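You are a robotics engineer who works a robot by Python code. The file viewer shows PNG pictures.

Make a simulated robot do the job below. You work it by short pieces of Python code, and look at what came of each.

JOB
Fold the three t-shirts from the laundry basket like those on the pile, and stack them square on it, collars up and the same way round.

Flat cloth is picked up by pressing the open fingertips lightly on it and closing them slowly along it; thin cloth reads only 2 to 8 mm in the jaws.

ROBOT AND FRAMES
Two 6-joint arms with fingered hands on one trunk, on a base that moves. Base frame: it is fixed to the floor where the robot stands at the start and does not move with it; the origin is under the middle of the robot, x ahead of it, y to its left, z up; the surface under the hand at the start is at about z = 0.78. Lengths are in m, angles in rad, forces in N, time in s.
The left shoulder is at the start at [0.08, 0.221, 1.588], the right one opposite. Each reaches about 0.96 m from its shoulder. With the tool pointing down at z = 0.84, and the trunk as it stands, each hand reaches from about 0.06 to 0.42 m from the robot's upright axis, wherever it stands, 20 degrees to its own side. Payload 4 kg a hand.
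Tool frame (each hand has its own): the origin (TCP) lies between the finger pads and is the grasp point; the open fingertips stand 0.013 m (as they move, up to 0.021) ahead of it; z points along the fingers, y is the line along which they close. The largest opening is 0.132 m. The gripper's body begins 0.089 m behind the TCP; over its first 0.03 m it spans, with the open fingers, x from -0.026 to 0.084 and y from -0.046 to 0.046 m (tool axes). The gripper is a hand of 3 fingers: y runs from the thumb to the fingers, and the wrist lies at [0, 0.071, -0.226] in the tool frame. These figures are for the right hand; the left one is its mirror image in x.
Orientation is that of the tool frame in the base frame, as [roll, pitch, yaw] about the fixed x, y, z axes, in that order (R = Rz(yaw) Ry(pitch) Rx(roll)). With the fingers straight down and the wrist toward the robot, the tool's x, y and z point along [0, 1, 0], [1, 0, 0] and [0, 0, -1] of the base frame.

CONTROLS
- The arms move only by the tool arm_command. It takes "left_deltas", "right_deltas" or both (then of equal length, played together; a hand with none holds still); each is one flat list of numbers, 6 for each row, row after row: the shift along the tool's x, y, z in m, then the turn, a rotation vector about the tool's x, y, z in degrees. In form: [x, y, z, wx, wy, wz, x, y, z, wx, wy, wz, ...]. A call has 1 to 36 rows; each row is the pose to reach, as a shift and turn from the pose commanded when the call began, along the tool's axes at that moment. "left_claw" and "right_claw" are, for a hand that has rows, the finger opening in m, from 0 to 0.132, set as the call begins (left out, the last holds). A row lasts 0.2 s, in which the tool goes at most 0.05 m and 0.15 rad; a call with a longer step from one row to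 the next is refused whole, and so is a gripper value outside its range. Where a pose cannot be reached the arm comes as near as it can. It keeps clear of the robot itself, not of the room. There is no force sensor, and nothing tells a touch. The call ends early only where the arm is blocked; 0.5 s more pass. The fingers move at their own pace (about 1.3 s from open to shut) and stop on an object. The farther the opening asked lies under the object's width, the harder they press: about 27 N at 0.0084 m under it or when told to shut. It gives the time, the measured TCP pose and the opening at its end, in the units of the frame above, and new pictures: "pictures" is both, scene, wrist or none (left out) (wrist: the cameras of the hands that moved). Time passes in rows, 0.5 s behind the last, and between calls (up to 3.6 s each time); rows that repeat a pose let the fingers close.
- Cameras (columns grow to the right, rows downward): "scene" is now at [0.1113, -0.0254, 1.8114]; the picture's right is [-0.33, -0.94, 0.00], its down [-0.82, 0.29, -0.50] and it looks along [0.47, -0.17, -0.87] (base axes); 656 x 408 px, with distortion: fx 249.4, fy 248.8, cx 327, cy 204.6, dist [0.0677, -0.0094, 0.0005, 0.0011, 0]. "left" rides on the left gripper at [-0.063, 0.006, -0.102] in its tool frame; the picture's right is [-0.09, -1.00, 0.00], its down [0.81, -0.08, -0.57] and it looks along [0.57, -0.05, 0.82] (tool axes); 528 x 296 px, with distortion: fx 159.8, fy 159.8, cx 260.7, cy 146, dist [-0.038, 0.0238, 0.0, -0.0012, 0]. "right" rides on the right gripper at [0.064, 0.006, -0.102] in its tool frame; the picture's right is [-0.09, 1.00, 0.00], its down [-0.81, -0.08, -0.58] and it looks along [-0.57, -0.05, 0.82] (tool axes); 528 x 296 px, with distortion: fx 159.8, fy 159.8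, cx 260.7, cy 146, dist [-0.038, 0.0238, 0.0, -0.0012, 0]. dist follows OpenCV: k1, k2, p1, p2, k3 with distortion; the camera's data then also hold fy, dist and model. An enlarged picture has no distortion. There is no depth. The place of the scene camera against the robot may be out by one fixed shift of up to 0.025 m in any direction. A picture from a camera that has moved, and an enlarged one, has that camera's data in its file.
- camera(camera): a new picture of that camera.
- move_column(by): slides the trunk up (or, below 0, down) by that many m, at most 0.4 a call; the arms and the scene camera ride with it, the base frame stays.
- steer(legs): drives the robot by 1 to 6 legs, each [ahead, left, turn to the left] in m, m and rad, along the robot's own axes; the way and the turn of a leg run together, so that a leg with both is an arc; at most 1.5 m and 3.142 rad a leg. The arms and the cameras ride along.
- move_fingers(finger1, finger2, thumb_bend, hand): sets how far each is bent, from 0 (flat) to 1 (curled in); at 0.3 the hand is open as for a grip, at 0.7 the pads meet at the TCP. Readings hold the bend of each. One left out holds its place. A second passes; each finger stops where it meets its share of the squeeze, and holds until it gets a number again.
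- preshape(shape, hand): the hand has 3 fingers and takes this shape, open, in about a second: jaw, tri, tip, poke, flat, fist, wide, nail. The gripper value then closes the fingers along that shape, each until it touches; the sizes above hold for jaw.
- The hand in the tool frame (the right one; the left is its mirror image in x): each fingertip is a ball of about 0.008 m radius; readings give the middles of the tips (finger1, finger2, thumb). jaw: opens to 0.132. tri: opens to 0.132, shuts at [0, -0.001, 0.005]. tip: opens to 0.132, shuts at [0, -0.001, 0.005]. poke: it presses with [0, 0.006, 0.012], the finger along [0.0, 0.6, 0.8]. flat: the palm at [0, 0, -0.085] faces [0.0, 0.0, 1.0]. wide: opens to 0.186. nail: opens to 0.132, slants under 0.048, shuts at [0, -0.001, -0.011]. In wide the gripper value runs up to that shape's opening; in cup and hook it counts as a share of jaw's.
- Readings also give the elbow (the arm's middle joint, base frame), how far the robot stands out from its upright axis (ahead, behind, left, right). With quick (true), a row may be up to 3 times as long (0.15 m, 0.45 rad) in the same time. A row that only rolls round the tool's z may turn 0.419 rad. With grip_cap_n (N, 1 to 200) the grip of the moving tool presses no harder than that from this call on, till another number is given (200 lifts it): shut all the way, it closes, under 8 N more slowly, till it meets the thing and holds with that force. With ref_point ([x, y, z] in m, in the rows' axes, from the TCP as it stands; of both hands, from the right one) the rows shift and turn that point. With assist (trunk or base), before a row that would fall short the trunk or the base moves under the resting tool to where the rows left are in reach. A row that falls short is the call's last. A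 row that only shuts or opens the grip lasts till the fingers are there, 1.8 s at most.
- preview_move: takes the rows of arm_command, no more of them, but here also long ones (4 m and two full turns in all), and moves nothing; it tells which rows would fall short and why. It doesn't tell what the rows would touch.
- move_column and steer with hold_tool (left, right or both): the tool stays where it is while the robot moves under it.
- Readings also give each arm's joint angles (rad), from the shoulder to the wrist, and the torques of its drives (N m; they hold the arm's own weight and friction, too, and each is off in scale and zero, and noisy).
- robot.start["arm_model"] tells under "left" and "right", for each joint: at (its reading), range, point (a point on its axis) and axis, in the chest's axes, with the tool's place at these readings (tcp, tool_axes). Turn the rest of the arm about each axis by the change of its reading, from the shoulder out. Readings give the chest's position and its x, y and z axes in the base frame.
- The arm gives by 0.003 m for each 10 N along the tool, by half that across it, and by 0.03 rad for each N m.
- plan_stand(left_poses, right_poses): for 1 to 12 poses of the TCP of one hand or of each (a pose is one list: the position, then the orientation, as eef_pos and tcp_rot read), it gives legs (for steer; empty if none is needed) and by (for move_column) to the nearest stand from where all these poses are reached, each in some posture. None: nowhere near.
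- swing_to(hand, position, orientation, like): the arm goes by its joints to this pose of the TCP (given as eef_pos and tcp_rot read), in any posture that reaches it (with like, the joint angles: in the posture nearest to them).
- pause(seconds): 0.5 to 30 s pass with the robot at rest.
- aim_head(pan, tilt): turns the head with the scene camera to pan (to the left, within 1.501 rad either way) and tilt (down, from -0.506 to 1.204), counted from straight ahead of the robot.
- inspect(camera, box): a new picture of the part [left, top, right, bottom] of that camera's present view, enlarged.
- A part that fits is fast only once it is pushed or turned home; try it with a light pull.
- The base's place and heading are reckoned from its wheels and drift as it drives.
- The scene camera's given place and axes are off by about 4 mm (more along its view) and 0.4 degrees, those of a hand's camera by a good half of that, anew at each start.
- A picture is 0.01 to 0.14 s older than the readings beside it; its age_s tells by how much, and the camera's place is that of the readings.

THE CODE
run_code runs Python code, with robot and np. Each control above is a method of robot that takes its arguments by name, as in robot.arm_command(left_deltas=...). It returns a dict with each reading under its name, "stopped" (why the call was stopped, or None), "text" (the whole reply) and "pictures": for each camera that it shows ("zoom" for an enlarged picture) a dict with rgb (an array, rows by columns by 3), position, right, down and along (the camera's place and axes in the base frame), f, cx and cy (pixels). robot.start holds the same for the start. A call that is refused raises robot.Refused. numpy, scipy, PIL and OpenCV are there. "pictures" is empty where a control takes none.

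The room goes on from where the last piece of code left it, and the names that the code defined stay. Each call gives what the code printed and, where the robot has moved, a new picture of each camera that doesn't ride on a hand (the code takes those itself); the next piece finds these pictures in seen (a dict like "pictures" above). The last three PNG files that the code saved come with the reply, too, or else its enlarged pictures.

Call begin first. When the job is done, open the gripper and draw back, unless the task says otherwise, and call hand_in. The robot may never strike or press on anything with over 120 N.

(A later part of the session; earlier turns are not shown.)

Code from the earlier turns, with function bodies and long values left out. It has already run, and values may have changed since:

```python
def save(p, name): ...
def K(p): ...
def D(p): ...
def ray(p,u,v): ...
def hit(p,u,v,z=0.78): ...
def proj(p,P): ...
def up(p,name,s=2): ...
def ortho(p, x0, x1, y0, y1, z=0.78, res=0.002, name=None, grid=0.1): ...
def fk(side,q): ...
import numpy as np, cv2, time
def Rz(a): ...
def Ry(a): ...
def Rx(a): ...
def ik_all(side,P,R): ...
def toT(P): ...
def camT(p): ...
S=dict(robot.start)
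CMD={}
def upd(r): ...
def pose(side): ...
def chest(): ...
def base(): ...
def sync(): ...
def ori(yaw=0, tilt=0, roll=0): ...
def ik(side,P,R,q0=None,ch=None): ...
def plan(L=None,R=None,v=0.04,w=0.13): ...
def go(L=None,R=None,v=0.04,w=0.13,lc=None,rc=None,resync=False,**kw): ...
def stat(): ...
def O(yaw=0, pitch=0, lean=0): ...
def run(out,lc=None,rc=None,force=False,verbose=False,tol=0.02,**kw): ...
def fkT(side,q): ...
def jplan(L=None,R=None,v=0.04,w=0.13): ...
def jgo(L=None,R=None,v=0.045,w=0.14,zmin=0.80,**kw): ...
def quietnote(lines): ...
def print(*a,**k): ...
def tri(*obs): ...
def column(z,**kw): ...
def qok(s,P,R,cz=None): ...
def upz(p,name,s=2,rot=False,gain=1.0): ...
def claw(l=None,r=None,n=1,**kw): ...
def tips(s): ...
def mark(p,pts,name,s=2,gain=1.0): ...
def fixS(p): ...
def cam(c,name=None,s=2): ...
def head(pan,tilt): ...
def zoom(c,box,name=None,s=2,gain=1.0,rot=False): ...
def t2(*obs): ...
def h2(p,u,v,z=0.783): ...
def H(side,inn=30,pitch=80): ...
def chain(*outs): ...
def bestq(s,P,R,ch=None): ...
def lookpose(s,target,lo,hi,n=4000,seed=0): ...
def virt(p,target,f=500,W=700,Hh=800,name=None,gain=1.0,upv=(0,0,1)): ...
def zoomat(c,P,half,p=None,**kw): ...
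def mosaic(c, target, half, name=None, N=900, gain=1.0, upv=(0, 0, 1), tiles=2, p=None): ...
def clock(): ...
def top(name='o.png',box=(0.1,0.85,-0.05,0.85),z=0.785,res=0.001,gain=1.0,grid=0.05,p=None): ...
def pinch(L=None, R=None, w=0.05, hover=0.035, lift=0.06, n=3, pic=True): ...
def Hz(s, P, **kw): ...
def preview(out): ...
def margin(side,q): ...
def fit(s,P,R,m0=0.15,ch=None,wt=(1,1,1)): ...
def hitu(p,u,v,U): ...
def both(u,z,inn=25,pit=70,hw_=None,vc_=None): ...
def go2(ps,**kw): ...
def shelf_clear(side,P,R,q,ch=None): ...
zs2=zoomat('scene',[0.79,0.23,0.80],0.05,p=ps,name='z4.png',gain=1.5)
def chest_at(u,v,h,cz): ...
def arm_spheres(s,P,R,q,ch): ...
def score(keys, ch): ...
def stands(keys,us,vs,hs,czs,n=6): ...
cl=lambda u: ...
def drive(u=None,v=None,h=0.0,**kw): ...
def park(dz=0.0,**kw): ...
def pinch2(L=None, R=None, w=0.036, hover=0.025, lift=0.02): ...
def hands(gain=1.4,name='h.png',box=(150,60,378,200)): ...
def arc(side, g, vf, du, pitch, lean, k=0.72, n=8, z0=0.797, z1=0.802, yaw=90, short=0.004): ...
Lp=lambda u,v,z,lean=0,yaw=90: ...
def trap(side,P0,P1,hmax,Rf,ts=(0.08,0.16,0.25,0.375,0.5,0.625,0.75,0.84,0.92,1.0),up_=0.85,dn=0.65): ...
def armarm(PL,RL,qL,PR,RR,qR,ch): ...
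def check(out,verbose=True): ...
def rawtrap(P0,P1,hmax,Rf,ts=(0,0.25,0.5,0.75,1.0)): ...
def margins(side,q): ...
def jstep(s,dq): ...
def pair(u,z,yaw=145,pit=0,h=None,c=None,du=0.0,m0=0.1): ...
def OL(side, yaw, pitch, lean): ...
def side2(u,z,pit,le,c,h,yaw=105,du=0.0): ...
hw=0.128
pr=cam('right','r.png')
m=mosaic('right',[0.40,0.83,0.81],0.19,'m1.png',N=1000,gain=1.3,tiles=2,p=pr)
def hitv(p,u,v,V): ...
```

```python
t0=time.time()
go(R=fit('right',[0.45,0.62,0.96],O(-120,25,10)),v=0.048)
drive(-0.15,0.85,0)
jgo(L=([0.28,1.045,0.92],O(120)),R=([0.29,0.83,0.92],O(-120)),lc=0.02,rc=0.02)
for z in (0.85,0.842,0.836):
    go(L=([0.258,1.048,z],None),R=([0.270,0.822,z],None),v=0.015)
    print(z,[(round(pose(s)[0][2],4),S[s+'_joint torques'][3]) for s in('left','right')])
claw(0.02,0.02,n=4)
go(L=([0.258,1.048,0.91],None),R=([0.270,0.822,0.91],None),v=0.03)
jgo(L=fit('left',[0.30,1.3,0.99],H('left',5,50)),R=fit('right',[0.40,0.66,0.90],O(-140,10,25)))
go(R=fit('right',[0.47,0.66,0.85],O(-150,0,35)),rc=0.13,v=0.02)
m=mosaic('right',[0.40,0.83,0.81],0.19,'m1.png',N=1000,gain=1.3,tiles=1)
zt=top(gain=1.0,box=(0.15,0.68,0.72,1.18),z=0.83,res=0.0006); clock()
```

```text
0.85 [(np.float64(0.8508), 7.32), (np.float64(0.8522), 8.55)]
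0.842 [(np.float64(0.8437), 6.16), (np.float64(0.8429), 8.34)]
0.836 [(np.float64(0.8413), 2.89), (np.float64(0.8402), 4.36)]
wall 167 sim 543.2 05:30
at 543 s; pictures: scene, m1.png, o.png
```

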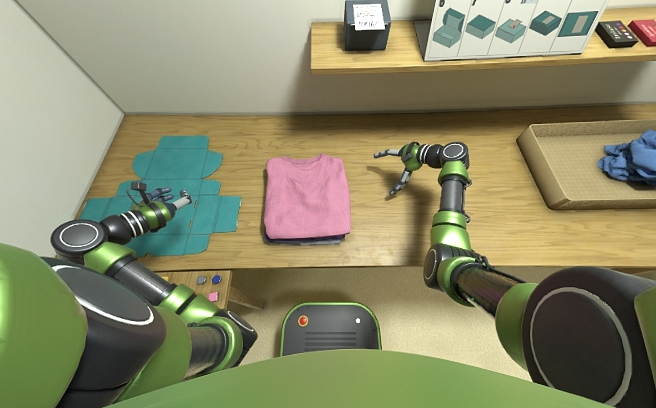

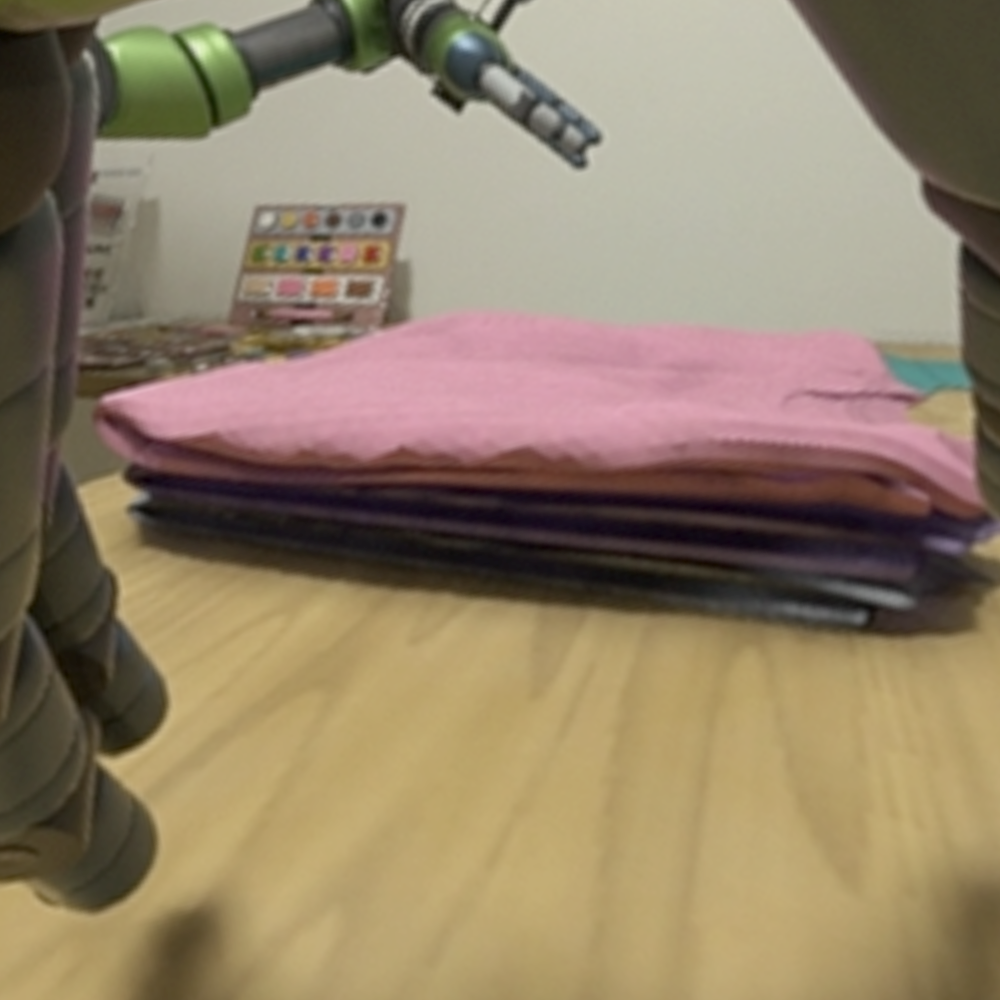

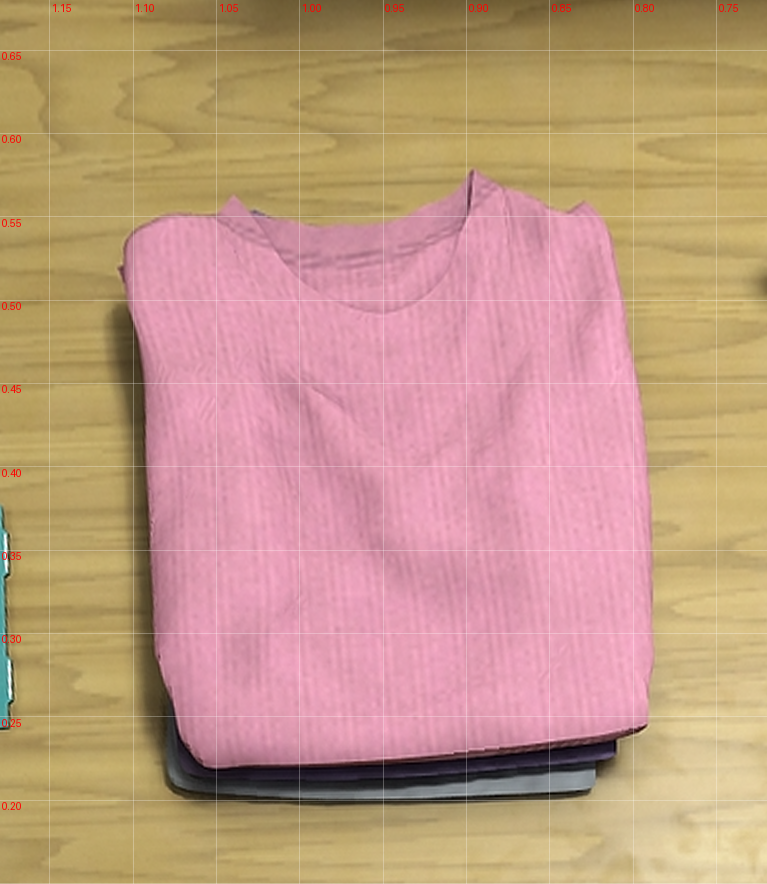

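```python
t0=time.time()
PILEZ=0.865
go(R=fit('right',[0.40,0.58,0.98],O(-120,30,10)),v=0.048)
column(1.50); park(); drive(0.0,-0.03,0)
p=head(0,1.1)
zb=zoomat('scene',[0.52,-0.27,0.84],0.16,p=p,name='z2.png')
jgo(R=fit('right',[0.50,-0.25,1.05],O(-100,35)),rc=0.13)
pr=cam('right'); za=zoomat('right',[0.52,-0.25,0.84],0.14,p=pr,name='z1.png'); stat(); clock()
```

```text
left [0.4004 0.4824 1.0789] err [ 0.0001  0.0011 -0.0017] ang 0.004 w 0.0201 q [ 1.17 -0.12  0.    2.06  1.14 -1.87  0.58]
right [ 0.499  -0.2457  1.0481] err [-0.001   0.0043 -0.0019] ang 0.001 w 0.13 q [ 0.3  -0.29  0.    2.26  0.85 -1.46  1.4 ]
base [ 0.017 -0.035  0.041] chest z 1.4989 t 556.9
wall 22 sim 556.9 05:31
at 557 s; pictures: scene, z2.png, z1.png
```

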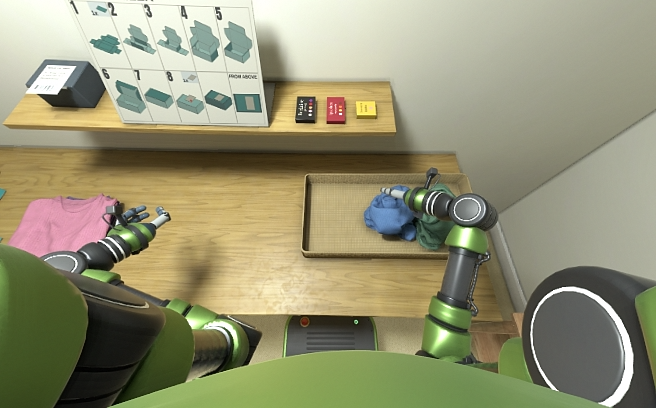

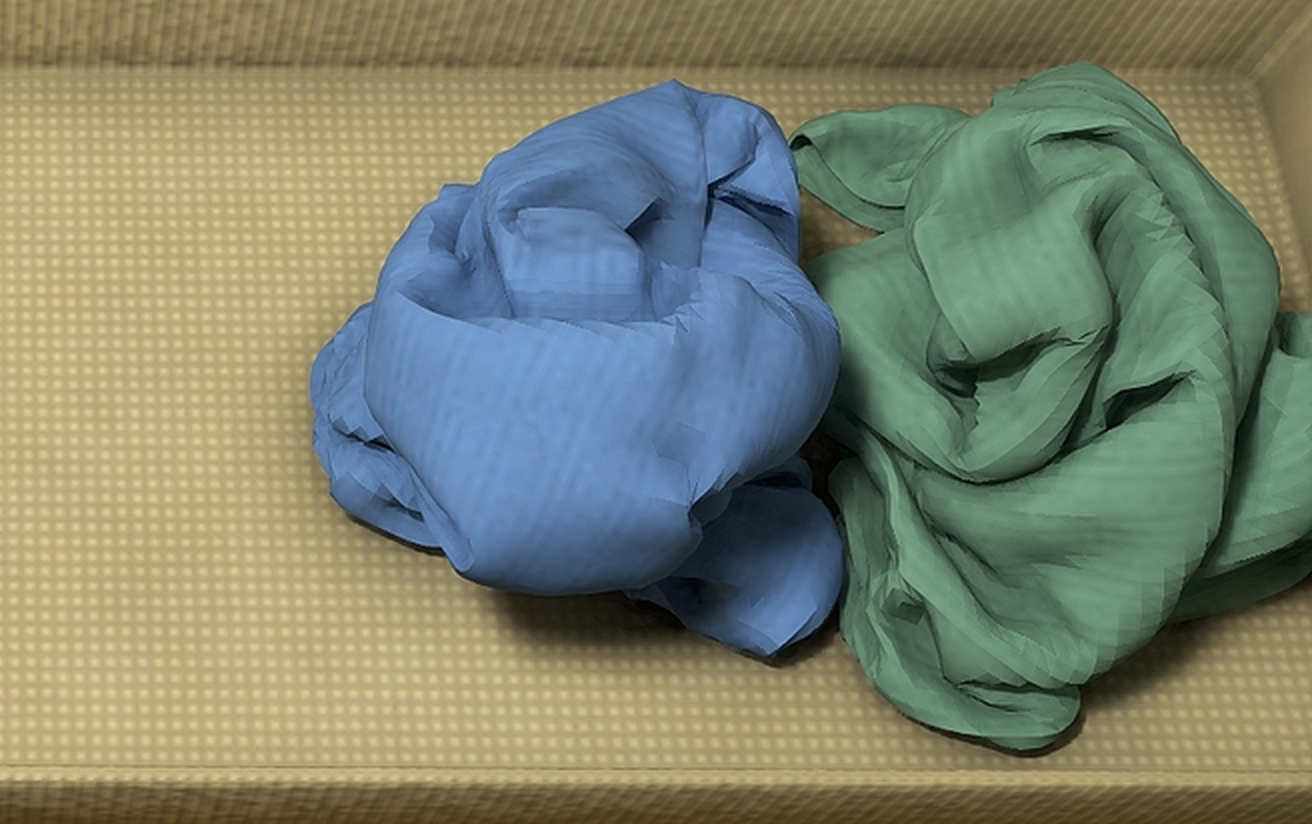

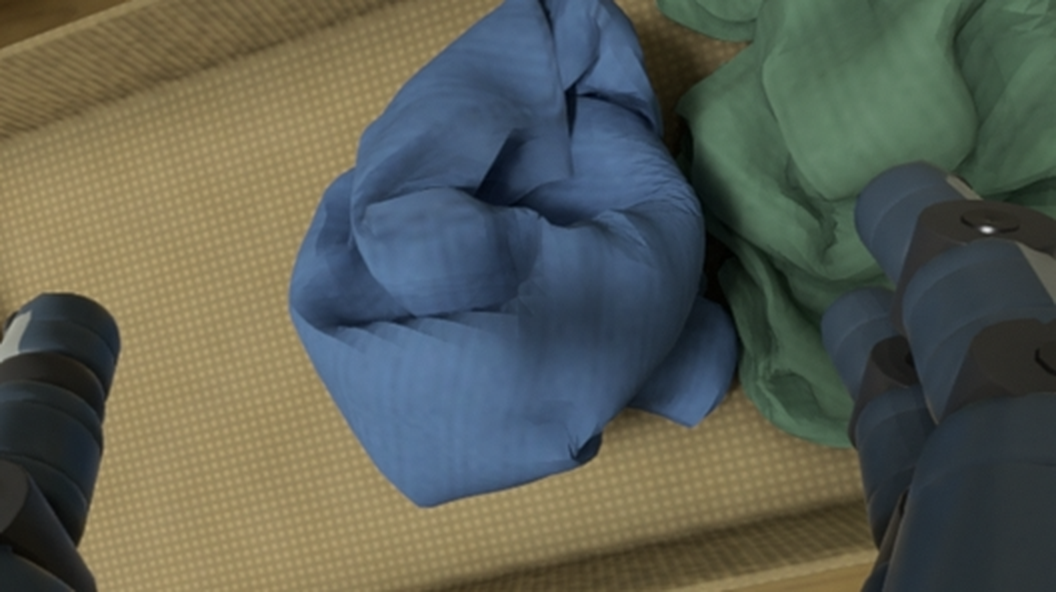

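```python
for a,b in (((575,455),(695,515)),((425,505),(465,570)),((368,207),(518,210)),((693,425),(772,655)),((533,0),(672,80)),((520,295),(680,320))): print(t2((za,*a),(zb,*b)))
```

```text
(array([ 0.4527, -0.2582,  0.9055]), [0.0014, 0.0014])
(array([ 0.4403, -0.1874,  0.8743]), [0.0006, 0.0006])
(array([ 0.5602, -0.2029,  0.9191]), [0.0004, 0.0004])
(array([ 0.441 , -0.3159,  0.7985]), [0.0007, 0.0007])
(array([ 0.6478, -0.2798,  0.8639]), [0.0027, 0.0027])
(array([ 0.5139, -0.2522,  0.9307]), [0.0012, 0.0012])
at 557 s; pictures: none, as the robot has not moved
```

```python
t0=time.time()
G=np.array([0.505,-0.225,0.905]); Rg=O(-135,5)
go(R=[(G+[0,0,0.07],Rg),(G,Rg)],v=[0.04,0.015],rc=0.06,verbose=True)
claw(r=0.0,n=5); print(S['right_width'],S['right_bend'])
go(R=[fit('right',G+[-0.02,0.03,0.12],O(-120,25)),Hz('right',[0.46,-0.14,1.2])],v=0.035,verbose=True); print(S['right_width'])
z1=zoom('scene',[300,120,480,280],'z1.png'); clock()
```

```text
right: n=12 margin 0.21 (j2, row 0) shelf 0.069 (row 6) jump 0.13 
  arm-arm 0.262 row 0 
0.0 [0.69, 0.7, 0.7]
  right: n=14 margin 0.05 (j2, row 9) shelf 0.089 (row 1) jump 0.14 
  arm-arm 0.253 row 12 
0.0
wall 150 sim 566.1 05:34
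at 566 s; pictures: scene, z1.png
```

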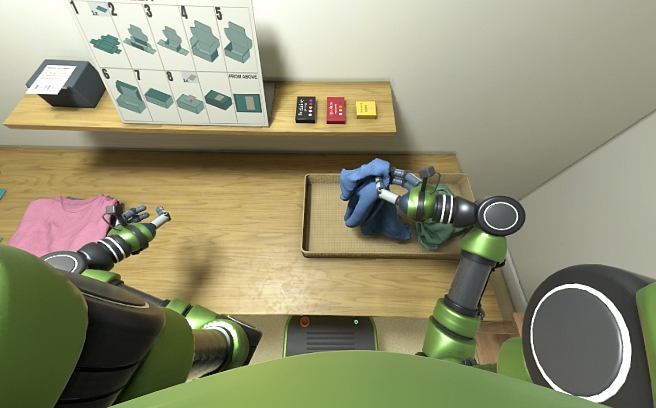

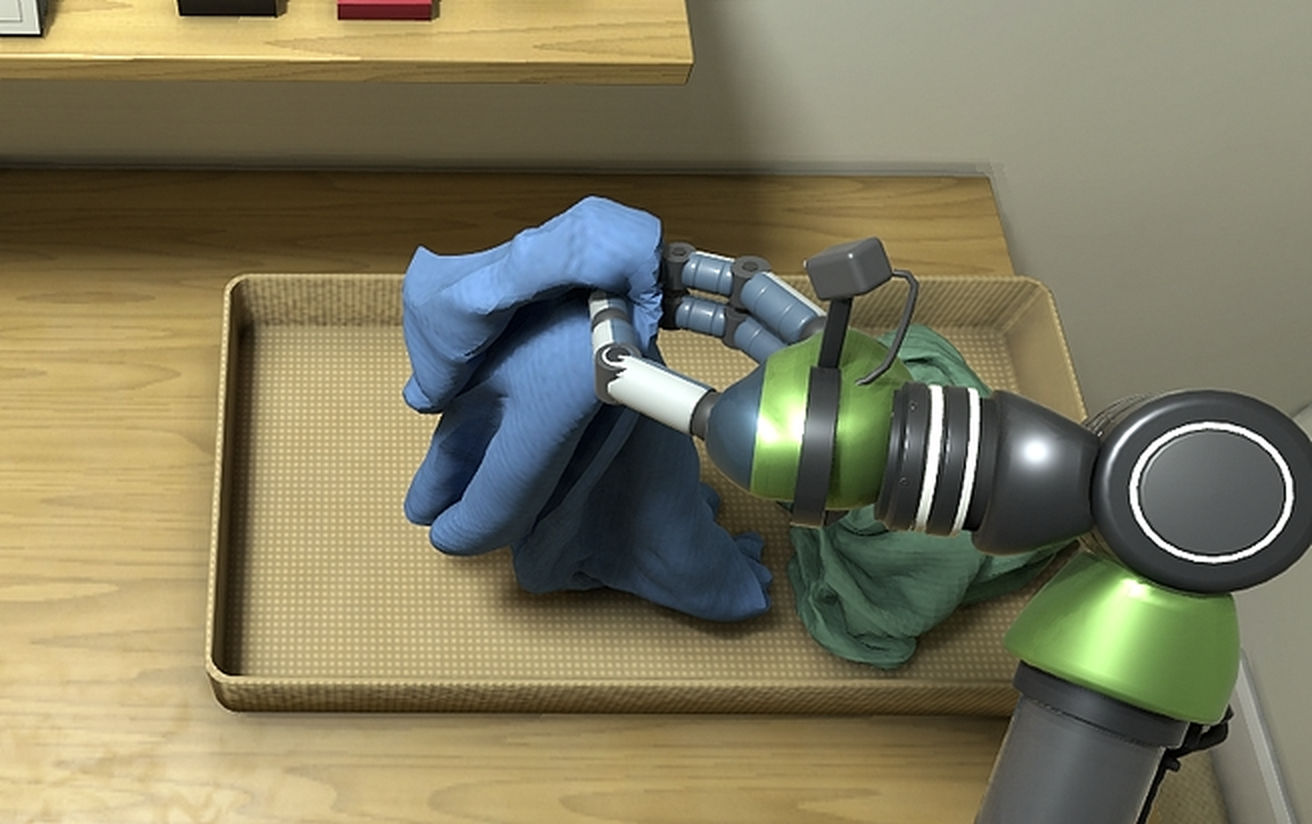

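```python
t0=time.time()
go(R=[Hz('right',[0.46,-0.11,1.35]),fit('right',[0.46,-0.05,1.58],H('right',65,85))],v=0.048,w=0.145,verbose=True)
drive(-0.05,0.43,0)
p=head(0,0.8); up(p,'s.png'); stat(); clock()
```

```text
right: n=9 margin 0.09 (j3, row 5) shelf 0.129 (row 6) jump 0.16 
  arm-arm 0.259 row 0 
left [0.3488 0.927  1.0794] err [-0.0014  0.0016 -0.0013] ang 0.001 w 0.0201 q [ 1.18 -0.13  0.    2.07  1.14 -1.87  0.58]
right [0.3929 0.3964 1.5837] err [-0.001   0.003   0.0014] ang 0.004 w 0.0 q [ 0.13  0.78  0.    2.38  1.92 -1.63  1.66]
base [-0.05   0.422  0.006] chest z 1.4985 t 575.7
wall 167 sim 575.7 05:37
at 576 s; pictures: scene, s.png
```

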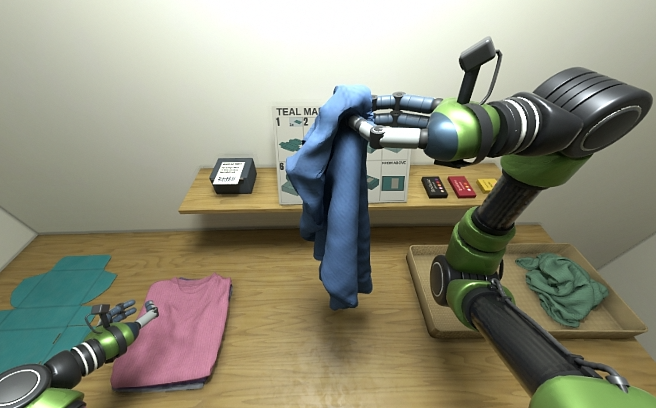

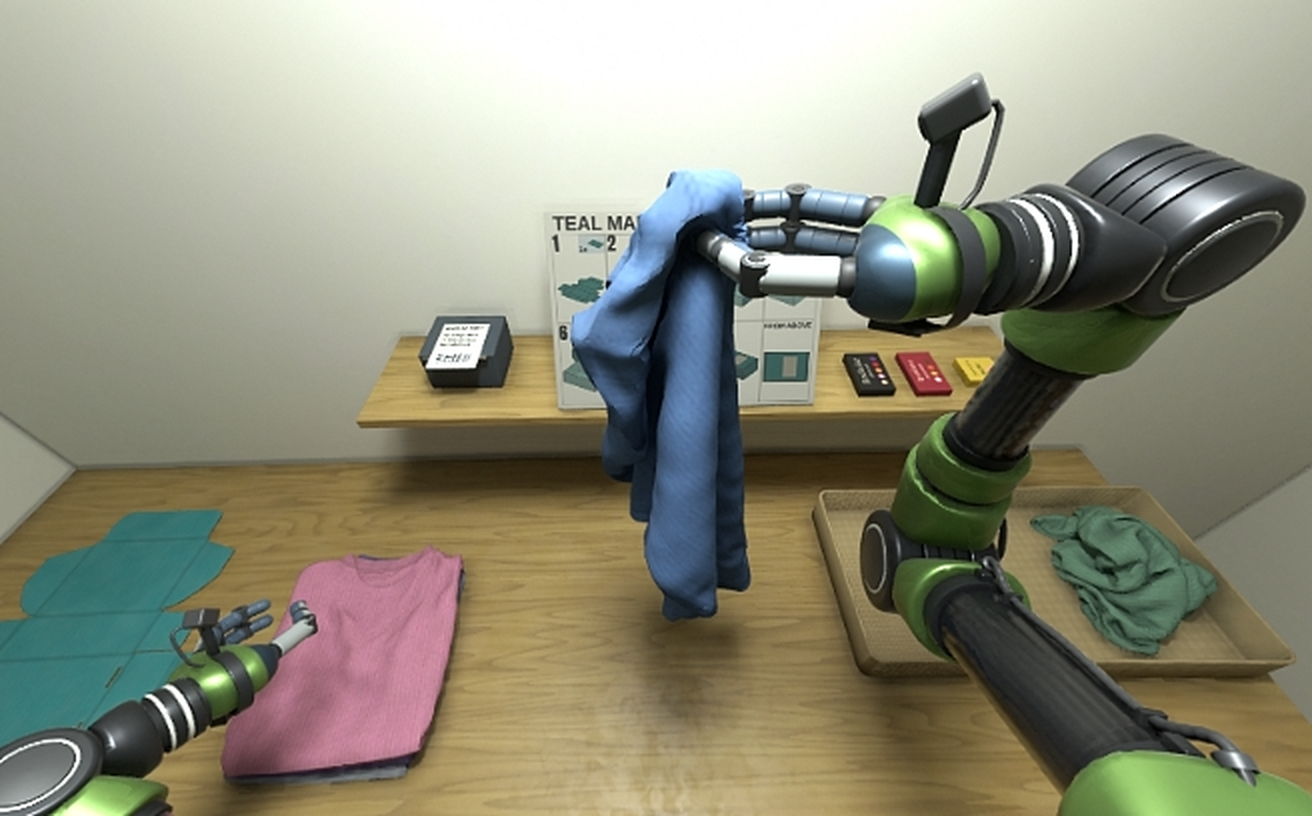

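```python
t0=time.time()
Lv=fit('left',[0.36,0.62,1.07],H('left',60,85)); print(Lv[1].round(2),qok('left',*Lv))
jgo(L=Lv,lc=0.132,v=0.048,w=0.145)
pl=cam('left','l.png'); ps=cam('scene')
ml=mosaic('left',[0.39,0.40,1.08],0.17,'m1.png',gain=1.5,N=800,tiles=2,p=pl)
zs=zoom('scene',[290,215,400,320],'z1.png',gain=1.4); clock()
```

```text
[[ 0.56  0.35  0.75]
 [ 0.03  0.9  -0.44]
 [-0.83  0.27  0.49]] (np.float64(0.12), 5, np.float64(0.055))
wall 95 sim 581.7 05:39
at 582 s; pictures: scene, l.png, m1.png, z1.png
```

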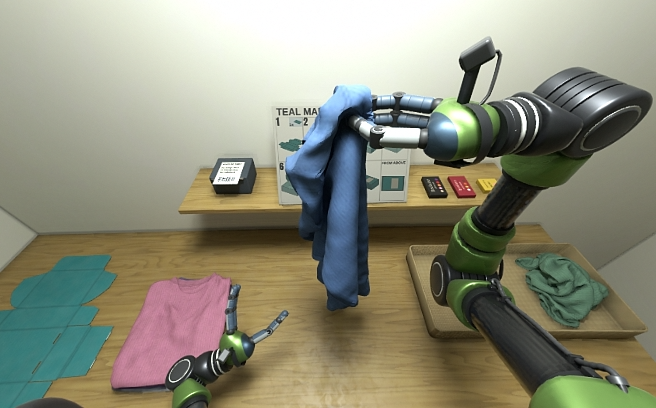

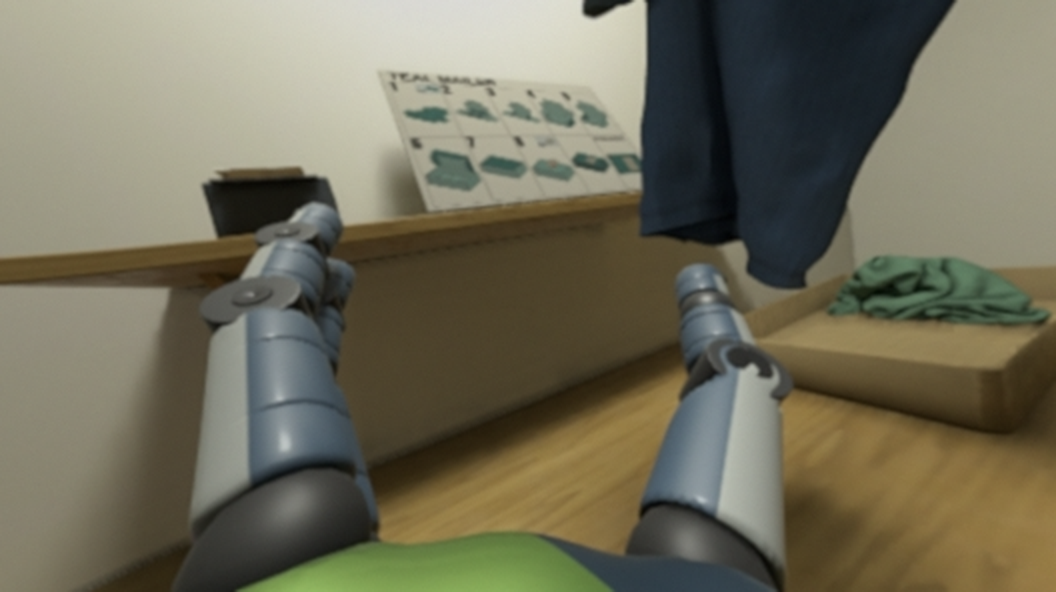

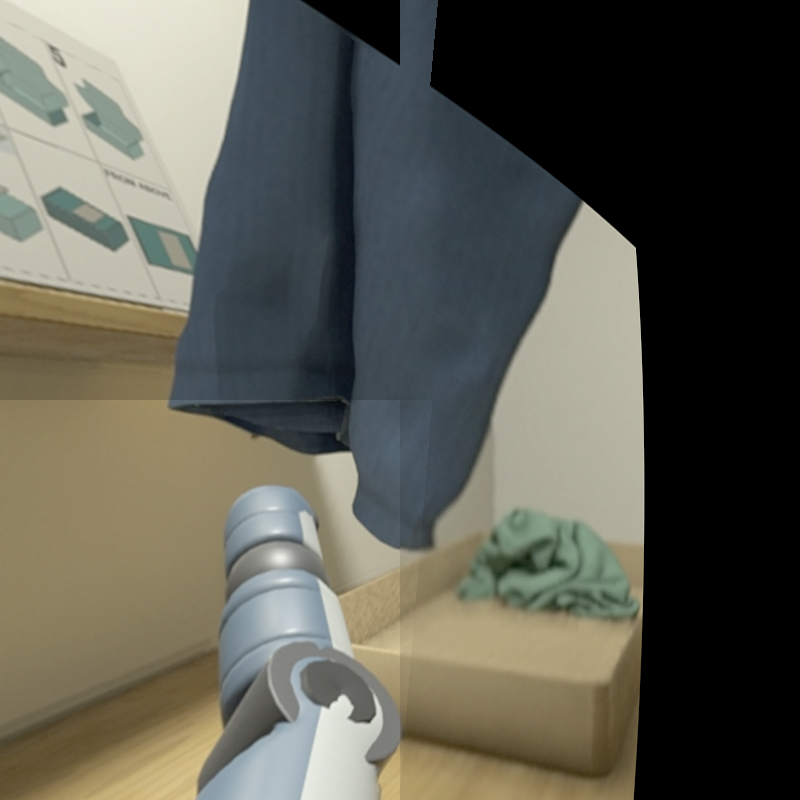

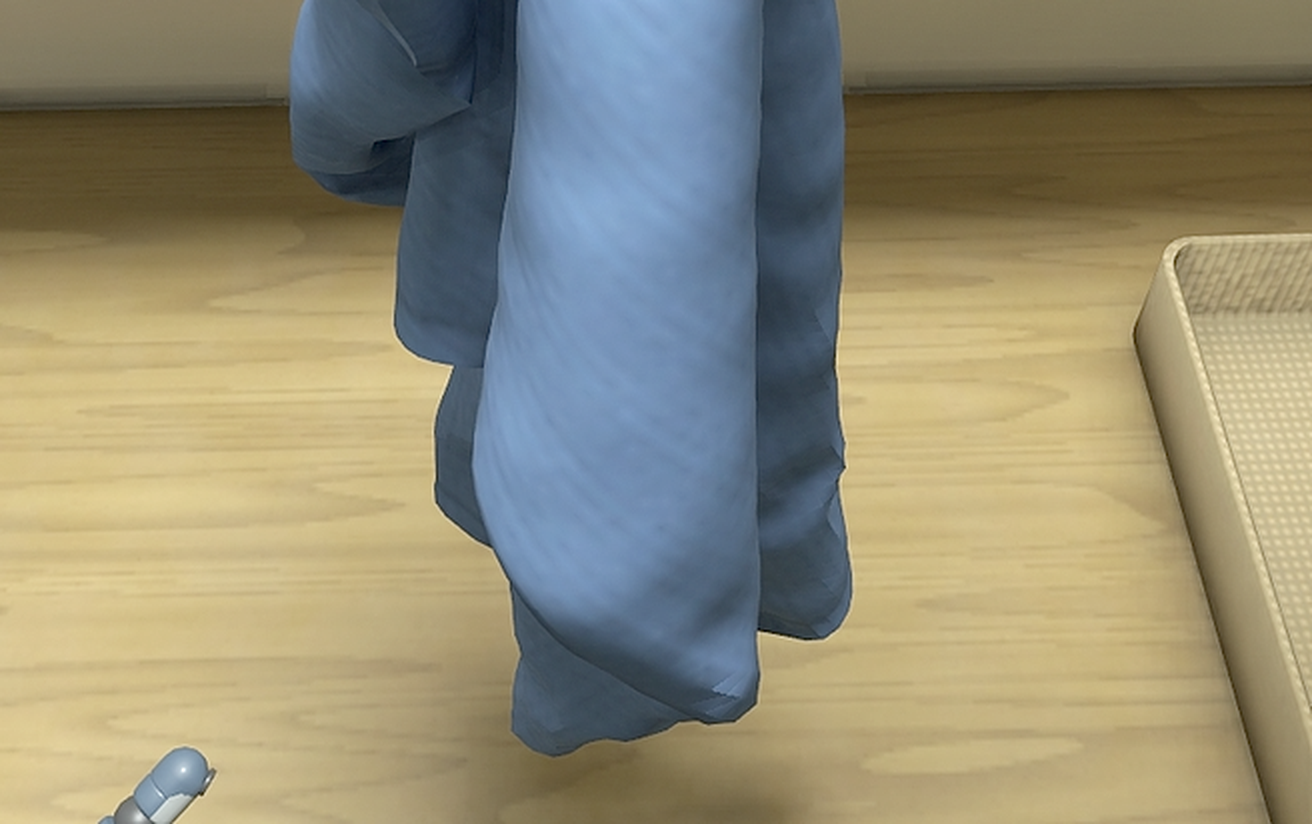

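```python
def t12(m,a,z,b): return tri((m,*a),(z,b[0]/2-.25,b[1]/2-.25))
print(t12(ml,(432,548),zs,(552,755)), t12(ml,(355,510),zs,(513,730)), t12(ml,(432,548),zs,(630,740)), t12(ml,(170,407),zs,(437,500)),t12(ml,(460,500),zs,(735,720)))
zl=zoom('left',[355,95,435,160],'z2.png',gain=1.8)
```

```text
(array([0.3584, 0.4279, 1.0233]), [0.0037, 0.0037]) (array([0.3707, 0.4463, 1.0358]), [0.0126, 0.0126]) (array([0.3688, 0.4001, 1.0171]), [0.006, 0.006]) (array([0.4349, 0.4751, 1.0732]), [0.0089, 0.0089]) (array([0.371 , 0.3631, 1.0325]), [0.0068, 0.0068])
at 582 s; pictures: z2.png
```

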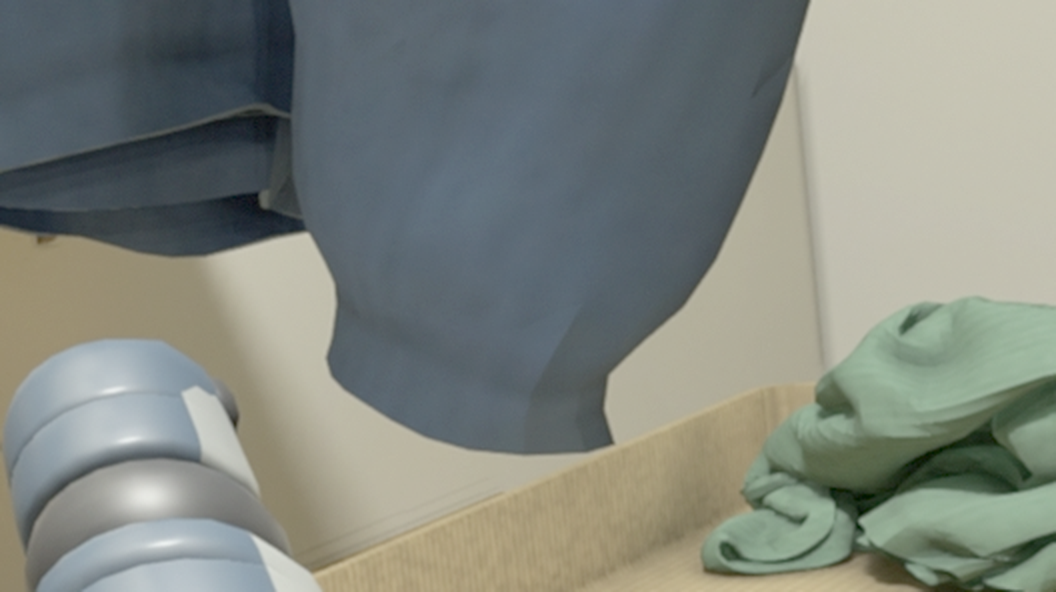

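```python
t0=time.time()
G=np.array([0.366,0.426,1.036]); Rg=fit('left',G,H('left',40,95))[1]; print(Rg.round(2))
pre=G-Rg[:,2]*0.07-[0,0,0.0]
go(L=[(pre+[0,0.06,0],Rg),(pre,Rg)],v=0.04,lc=0.09,verbose=True)
pl2=cam('left'); upz(pl2,'l.png',2,False,1.4)
mark(pl2,[G],'l.png',gain=1.4); zs2=zoom('scene',[290,255,400,350],None); mark(zs2,[G],'z1.png',gain=1.3); clock()
```

```text
[[ 0.07  0.64  0.76]
 [-0.06  0.77 -0.64]
 [-1.    0.    0.09]]
  left: n=7 margin -0.11 (j2, row 4) shelf 0.061 (row 0) jump 0.18 BAD
Traceback (most recent call last):
  File "code122", line 5, in <module>
    go(L=[(pre+[0,0.06,0],Rg),(pre,Rg)],v=0.04,lc=0.09,verbose=True)
    ~~^^^^^^^^^^^^^^^^^^^^^^^^^^^^^^^^^^^^^^^^^^^^^^^^^^^^^^^^^^^^^^
  File "code6", line 94, in go
    return run(plan(L,R,v,w),lc,rc,**kw)
  File "code9", line 3, in run
    if not check(out,verbose) and not force: raise RuntimeError('path check failed')
                                             ^^^^^^^^^^^^^^^^^^^^^^^^^^^^^^^^^^^^^^^
RuntimeError: path check failed
at 582 s; pictures: none, as the robot has not moved
```

```python
t0=time.time()
dP=np.array([0.07,-0.03,0.08]); G=np.array([0.366,0.426,1.036])+dP
Rg=fit('left',G-[0.04,-0.04,0],H('left',40,85),m0=0.2)[1]; pre=G-Rg[:,2]*0.07; print(Rg.round(2),qok('left',G,Rg),qok('left',pre,Rg))
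go(L=[(pre+[0.0,0.07,0],Rg),(pre,Rg)],R=[(CMD['right'][0]+dP,None),None],v=0.025,lc=0.09,verbose=True)
claw(l=0.09,n=4)
pl2=cam('left'); mark(pl2,[G],'l.png',gain=1.4); zs2=zoomat('scene',G,0.12); mark(zs2,[G],'z1.png',gain=1.3); clock()
```

```text
[[-0.08  0.73  0.68]
 [ 0.08  0.69 -0.72]
 [-0.99 -0.   -0.11]] (np.float64(0.32), 2, np.float64(0.166)) (np.float64(0.17), 2, np.float64(0.214))
  left: n=9 margin 0.04 (j2, row 2) shelf 0.084 (row 0) jump 0.19 
  right: n=9 margin 0.25 (j3, row 0) shelf 0.155 (row 5) jump 0.06 
  arm-arm 0.278 row 8 
wall 84 sim 586.0 05:41
at 587 s; pictures: scene, l.png, z1.png
```

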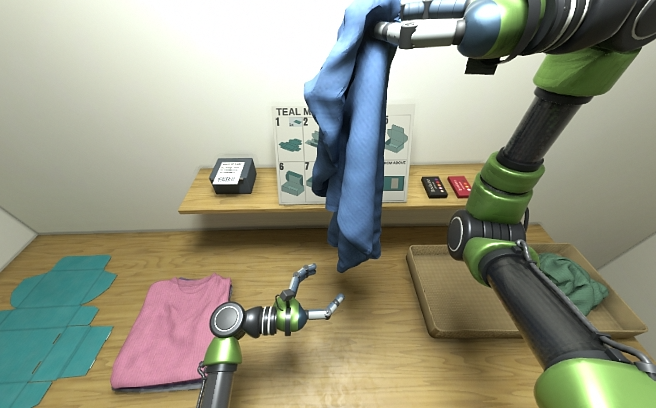

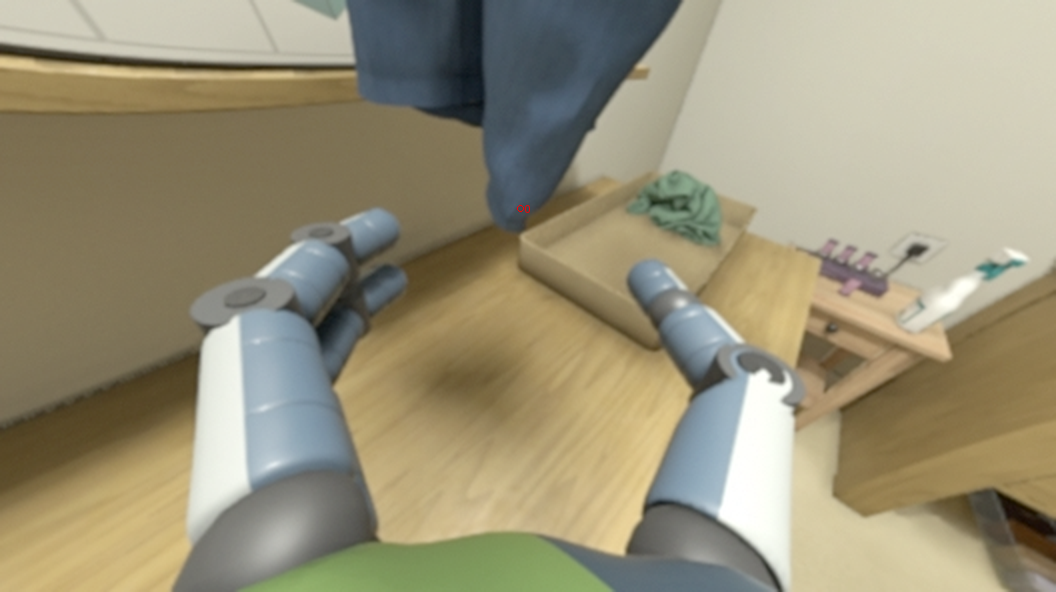

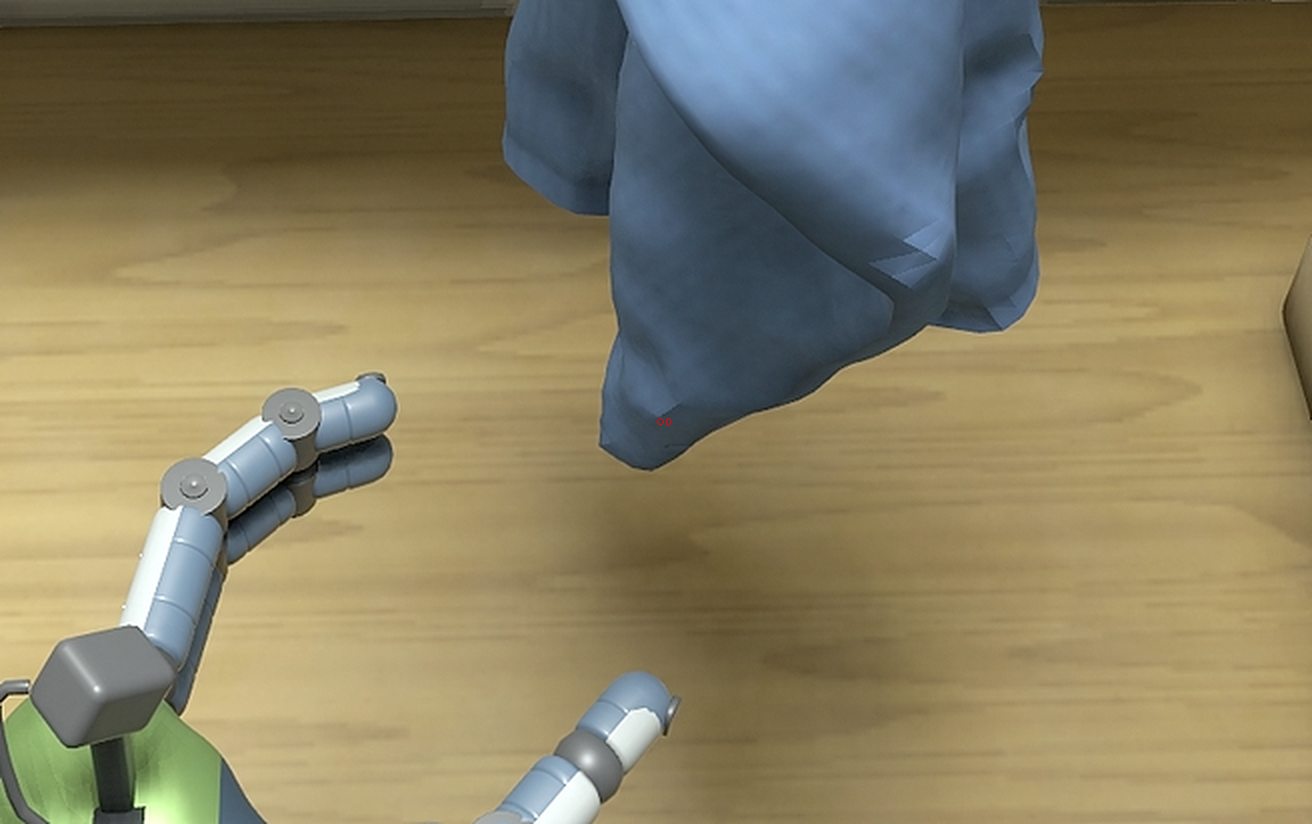

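```python
t0=time.time()
go(L=(G+[0,0,0.003],Rg),v=0.018)
claw(l=0.0,n=7); print(S['left_width'],S['left_bend'])
zl=zoom('left',[150,40,378,200],'z2.png',gain=1.5)
go(L=[Hz('left',[0.45,0.56,1.22]),Hz('left',[0.47,0.68,1.40])],R=[fit('right',[0.46,0.25,1.55],H('right',55,80)),Hz('right',[0.47,0.17,1.42])],v=0.04,verbose=True)
p=cam('scene','s.png'); print(S['left_width']); clock()
```

```text
0.0 [0.7, 0.71, 0.7]
  left: n=11 margin 0.14 (j3, row 5) shelf 0.144 (row 10) jump 0.13 
  right: n=11 margin 0.15 (j5, row 10) shelf 0.137 (row 6) jump 0.07 
  arm-arm 0.260 row 0 
0.0
wall 169 sim 596.5 05:44
at 597 s; pictures: scene, z2.png, s.png
```

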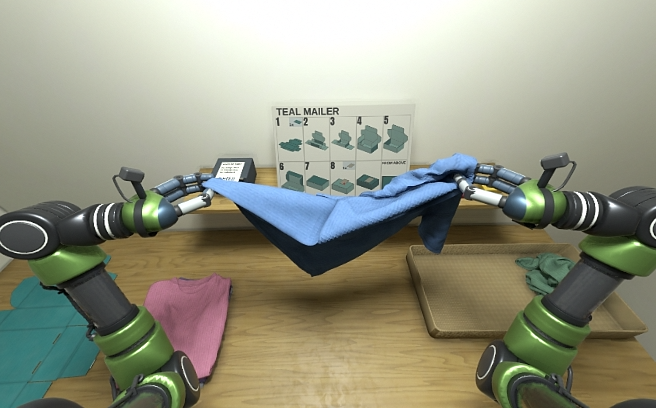

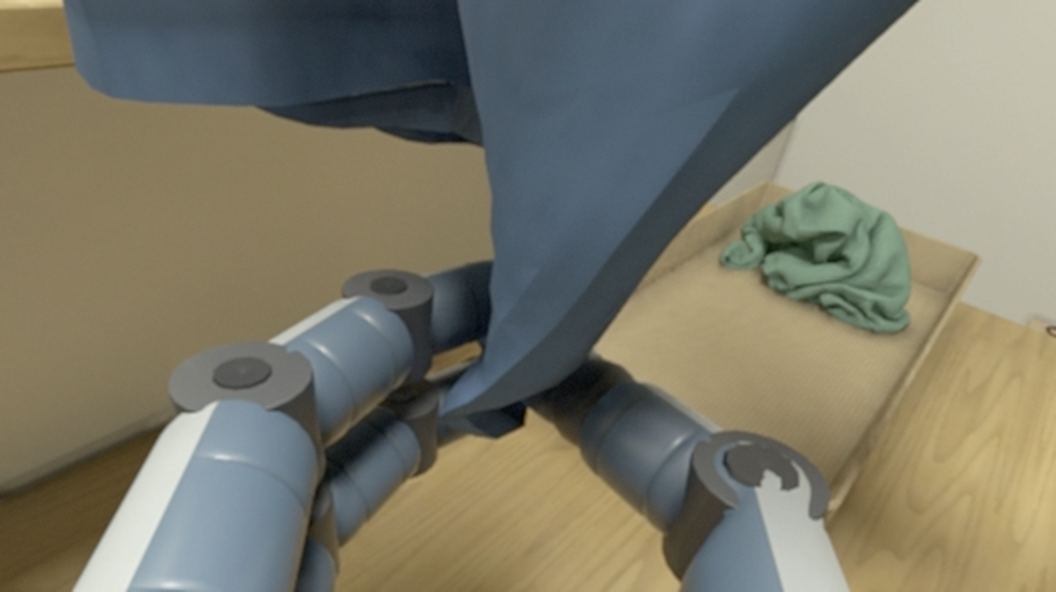

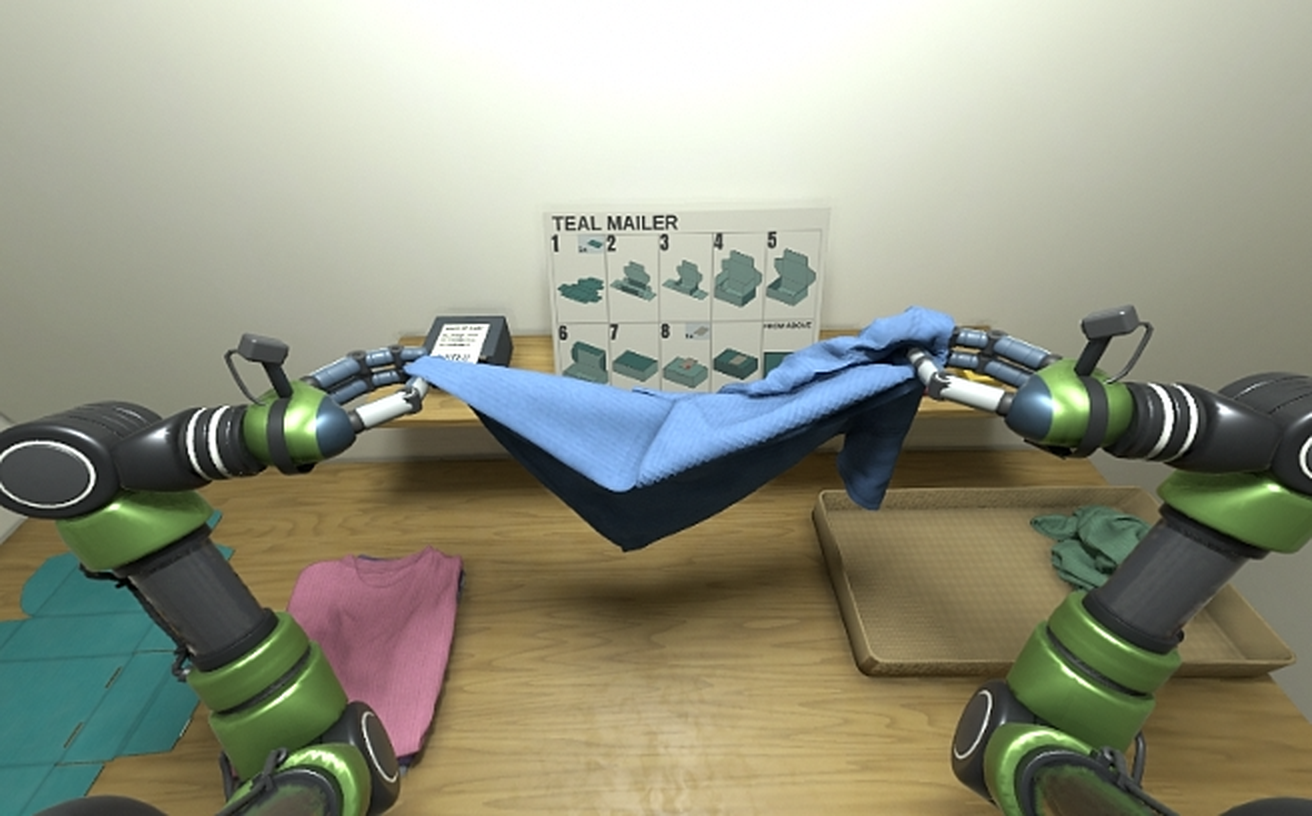

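```python
z1=zoom('scene',[195,160,360,285],'z1.png',gain=1.3)
z2=zoom('scene',[340,145,490,260],'z2.png',gain=1.2)
pl=cam('left'); upz(pl,'l.png',2,False,1.3)
```

```text
at 598 s; pictures: z1.png, z2.png, l.png
```

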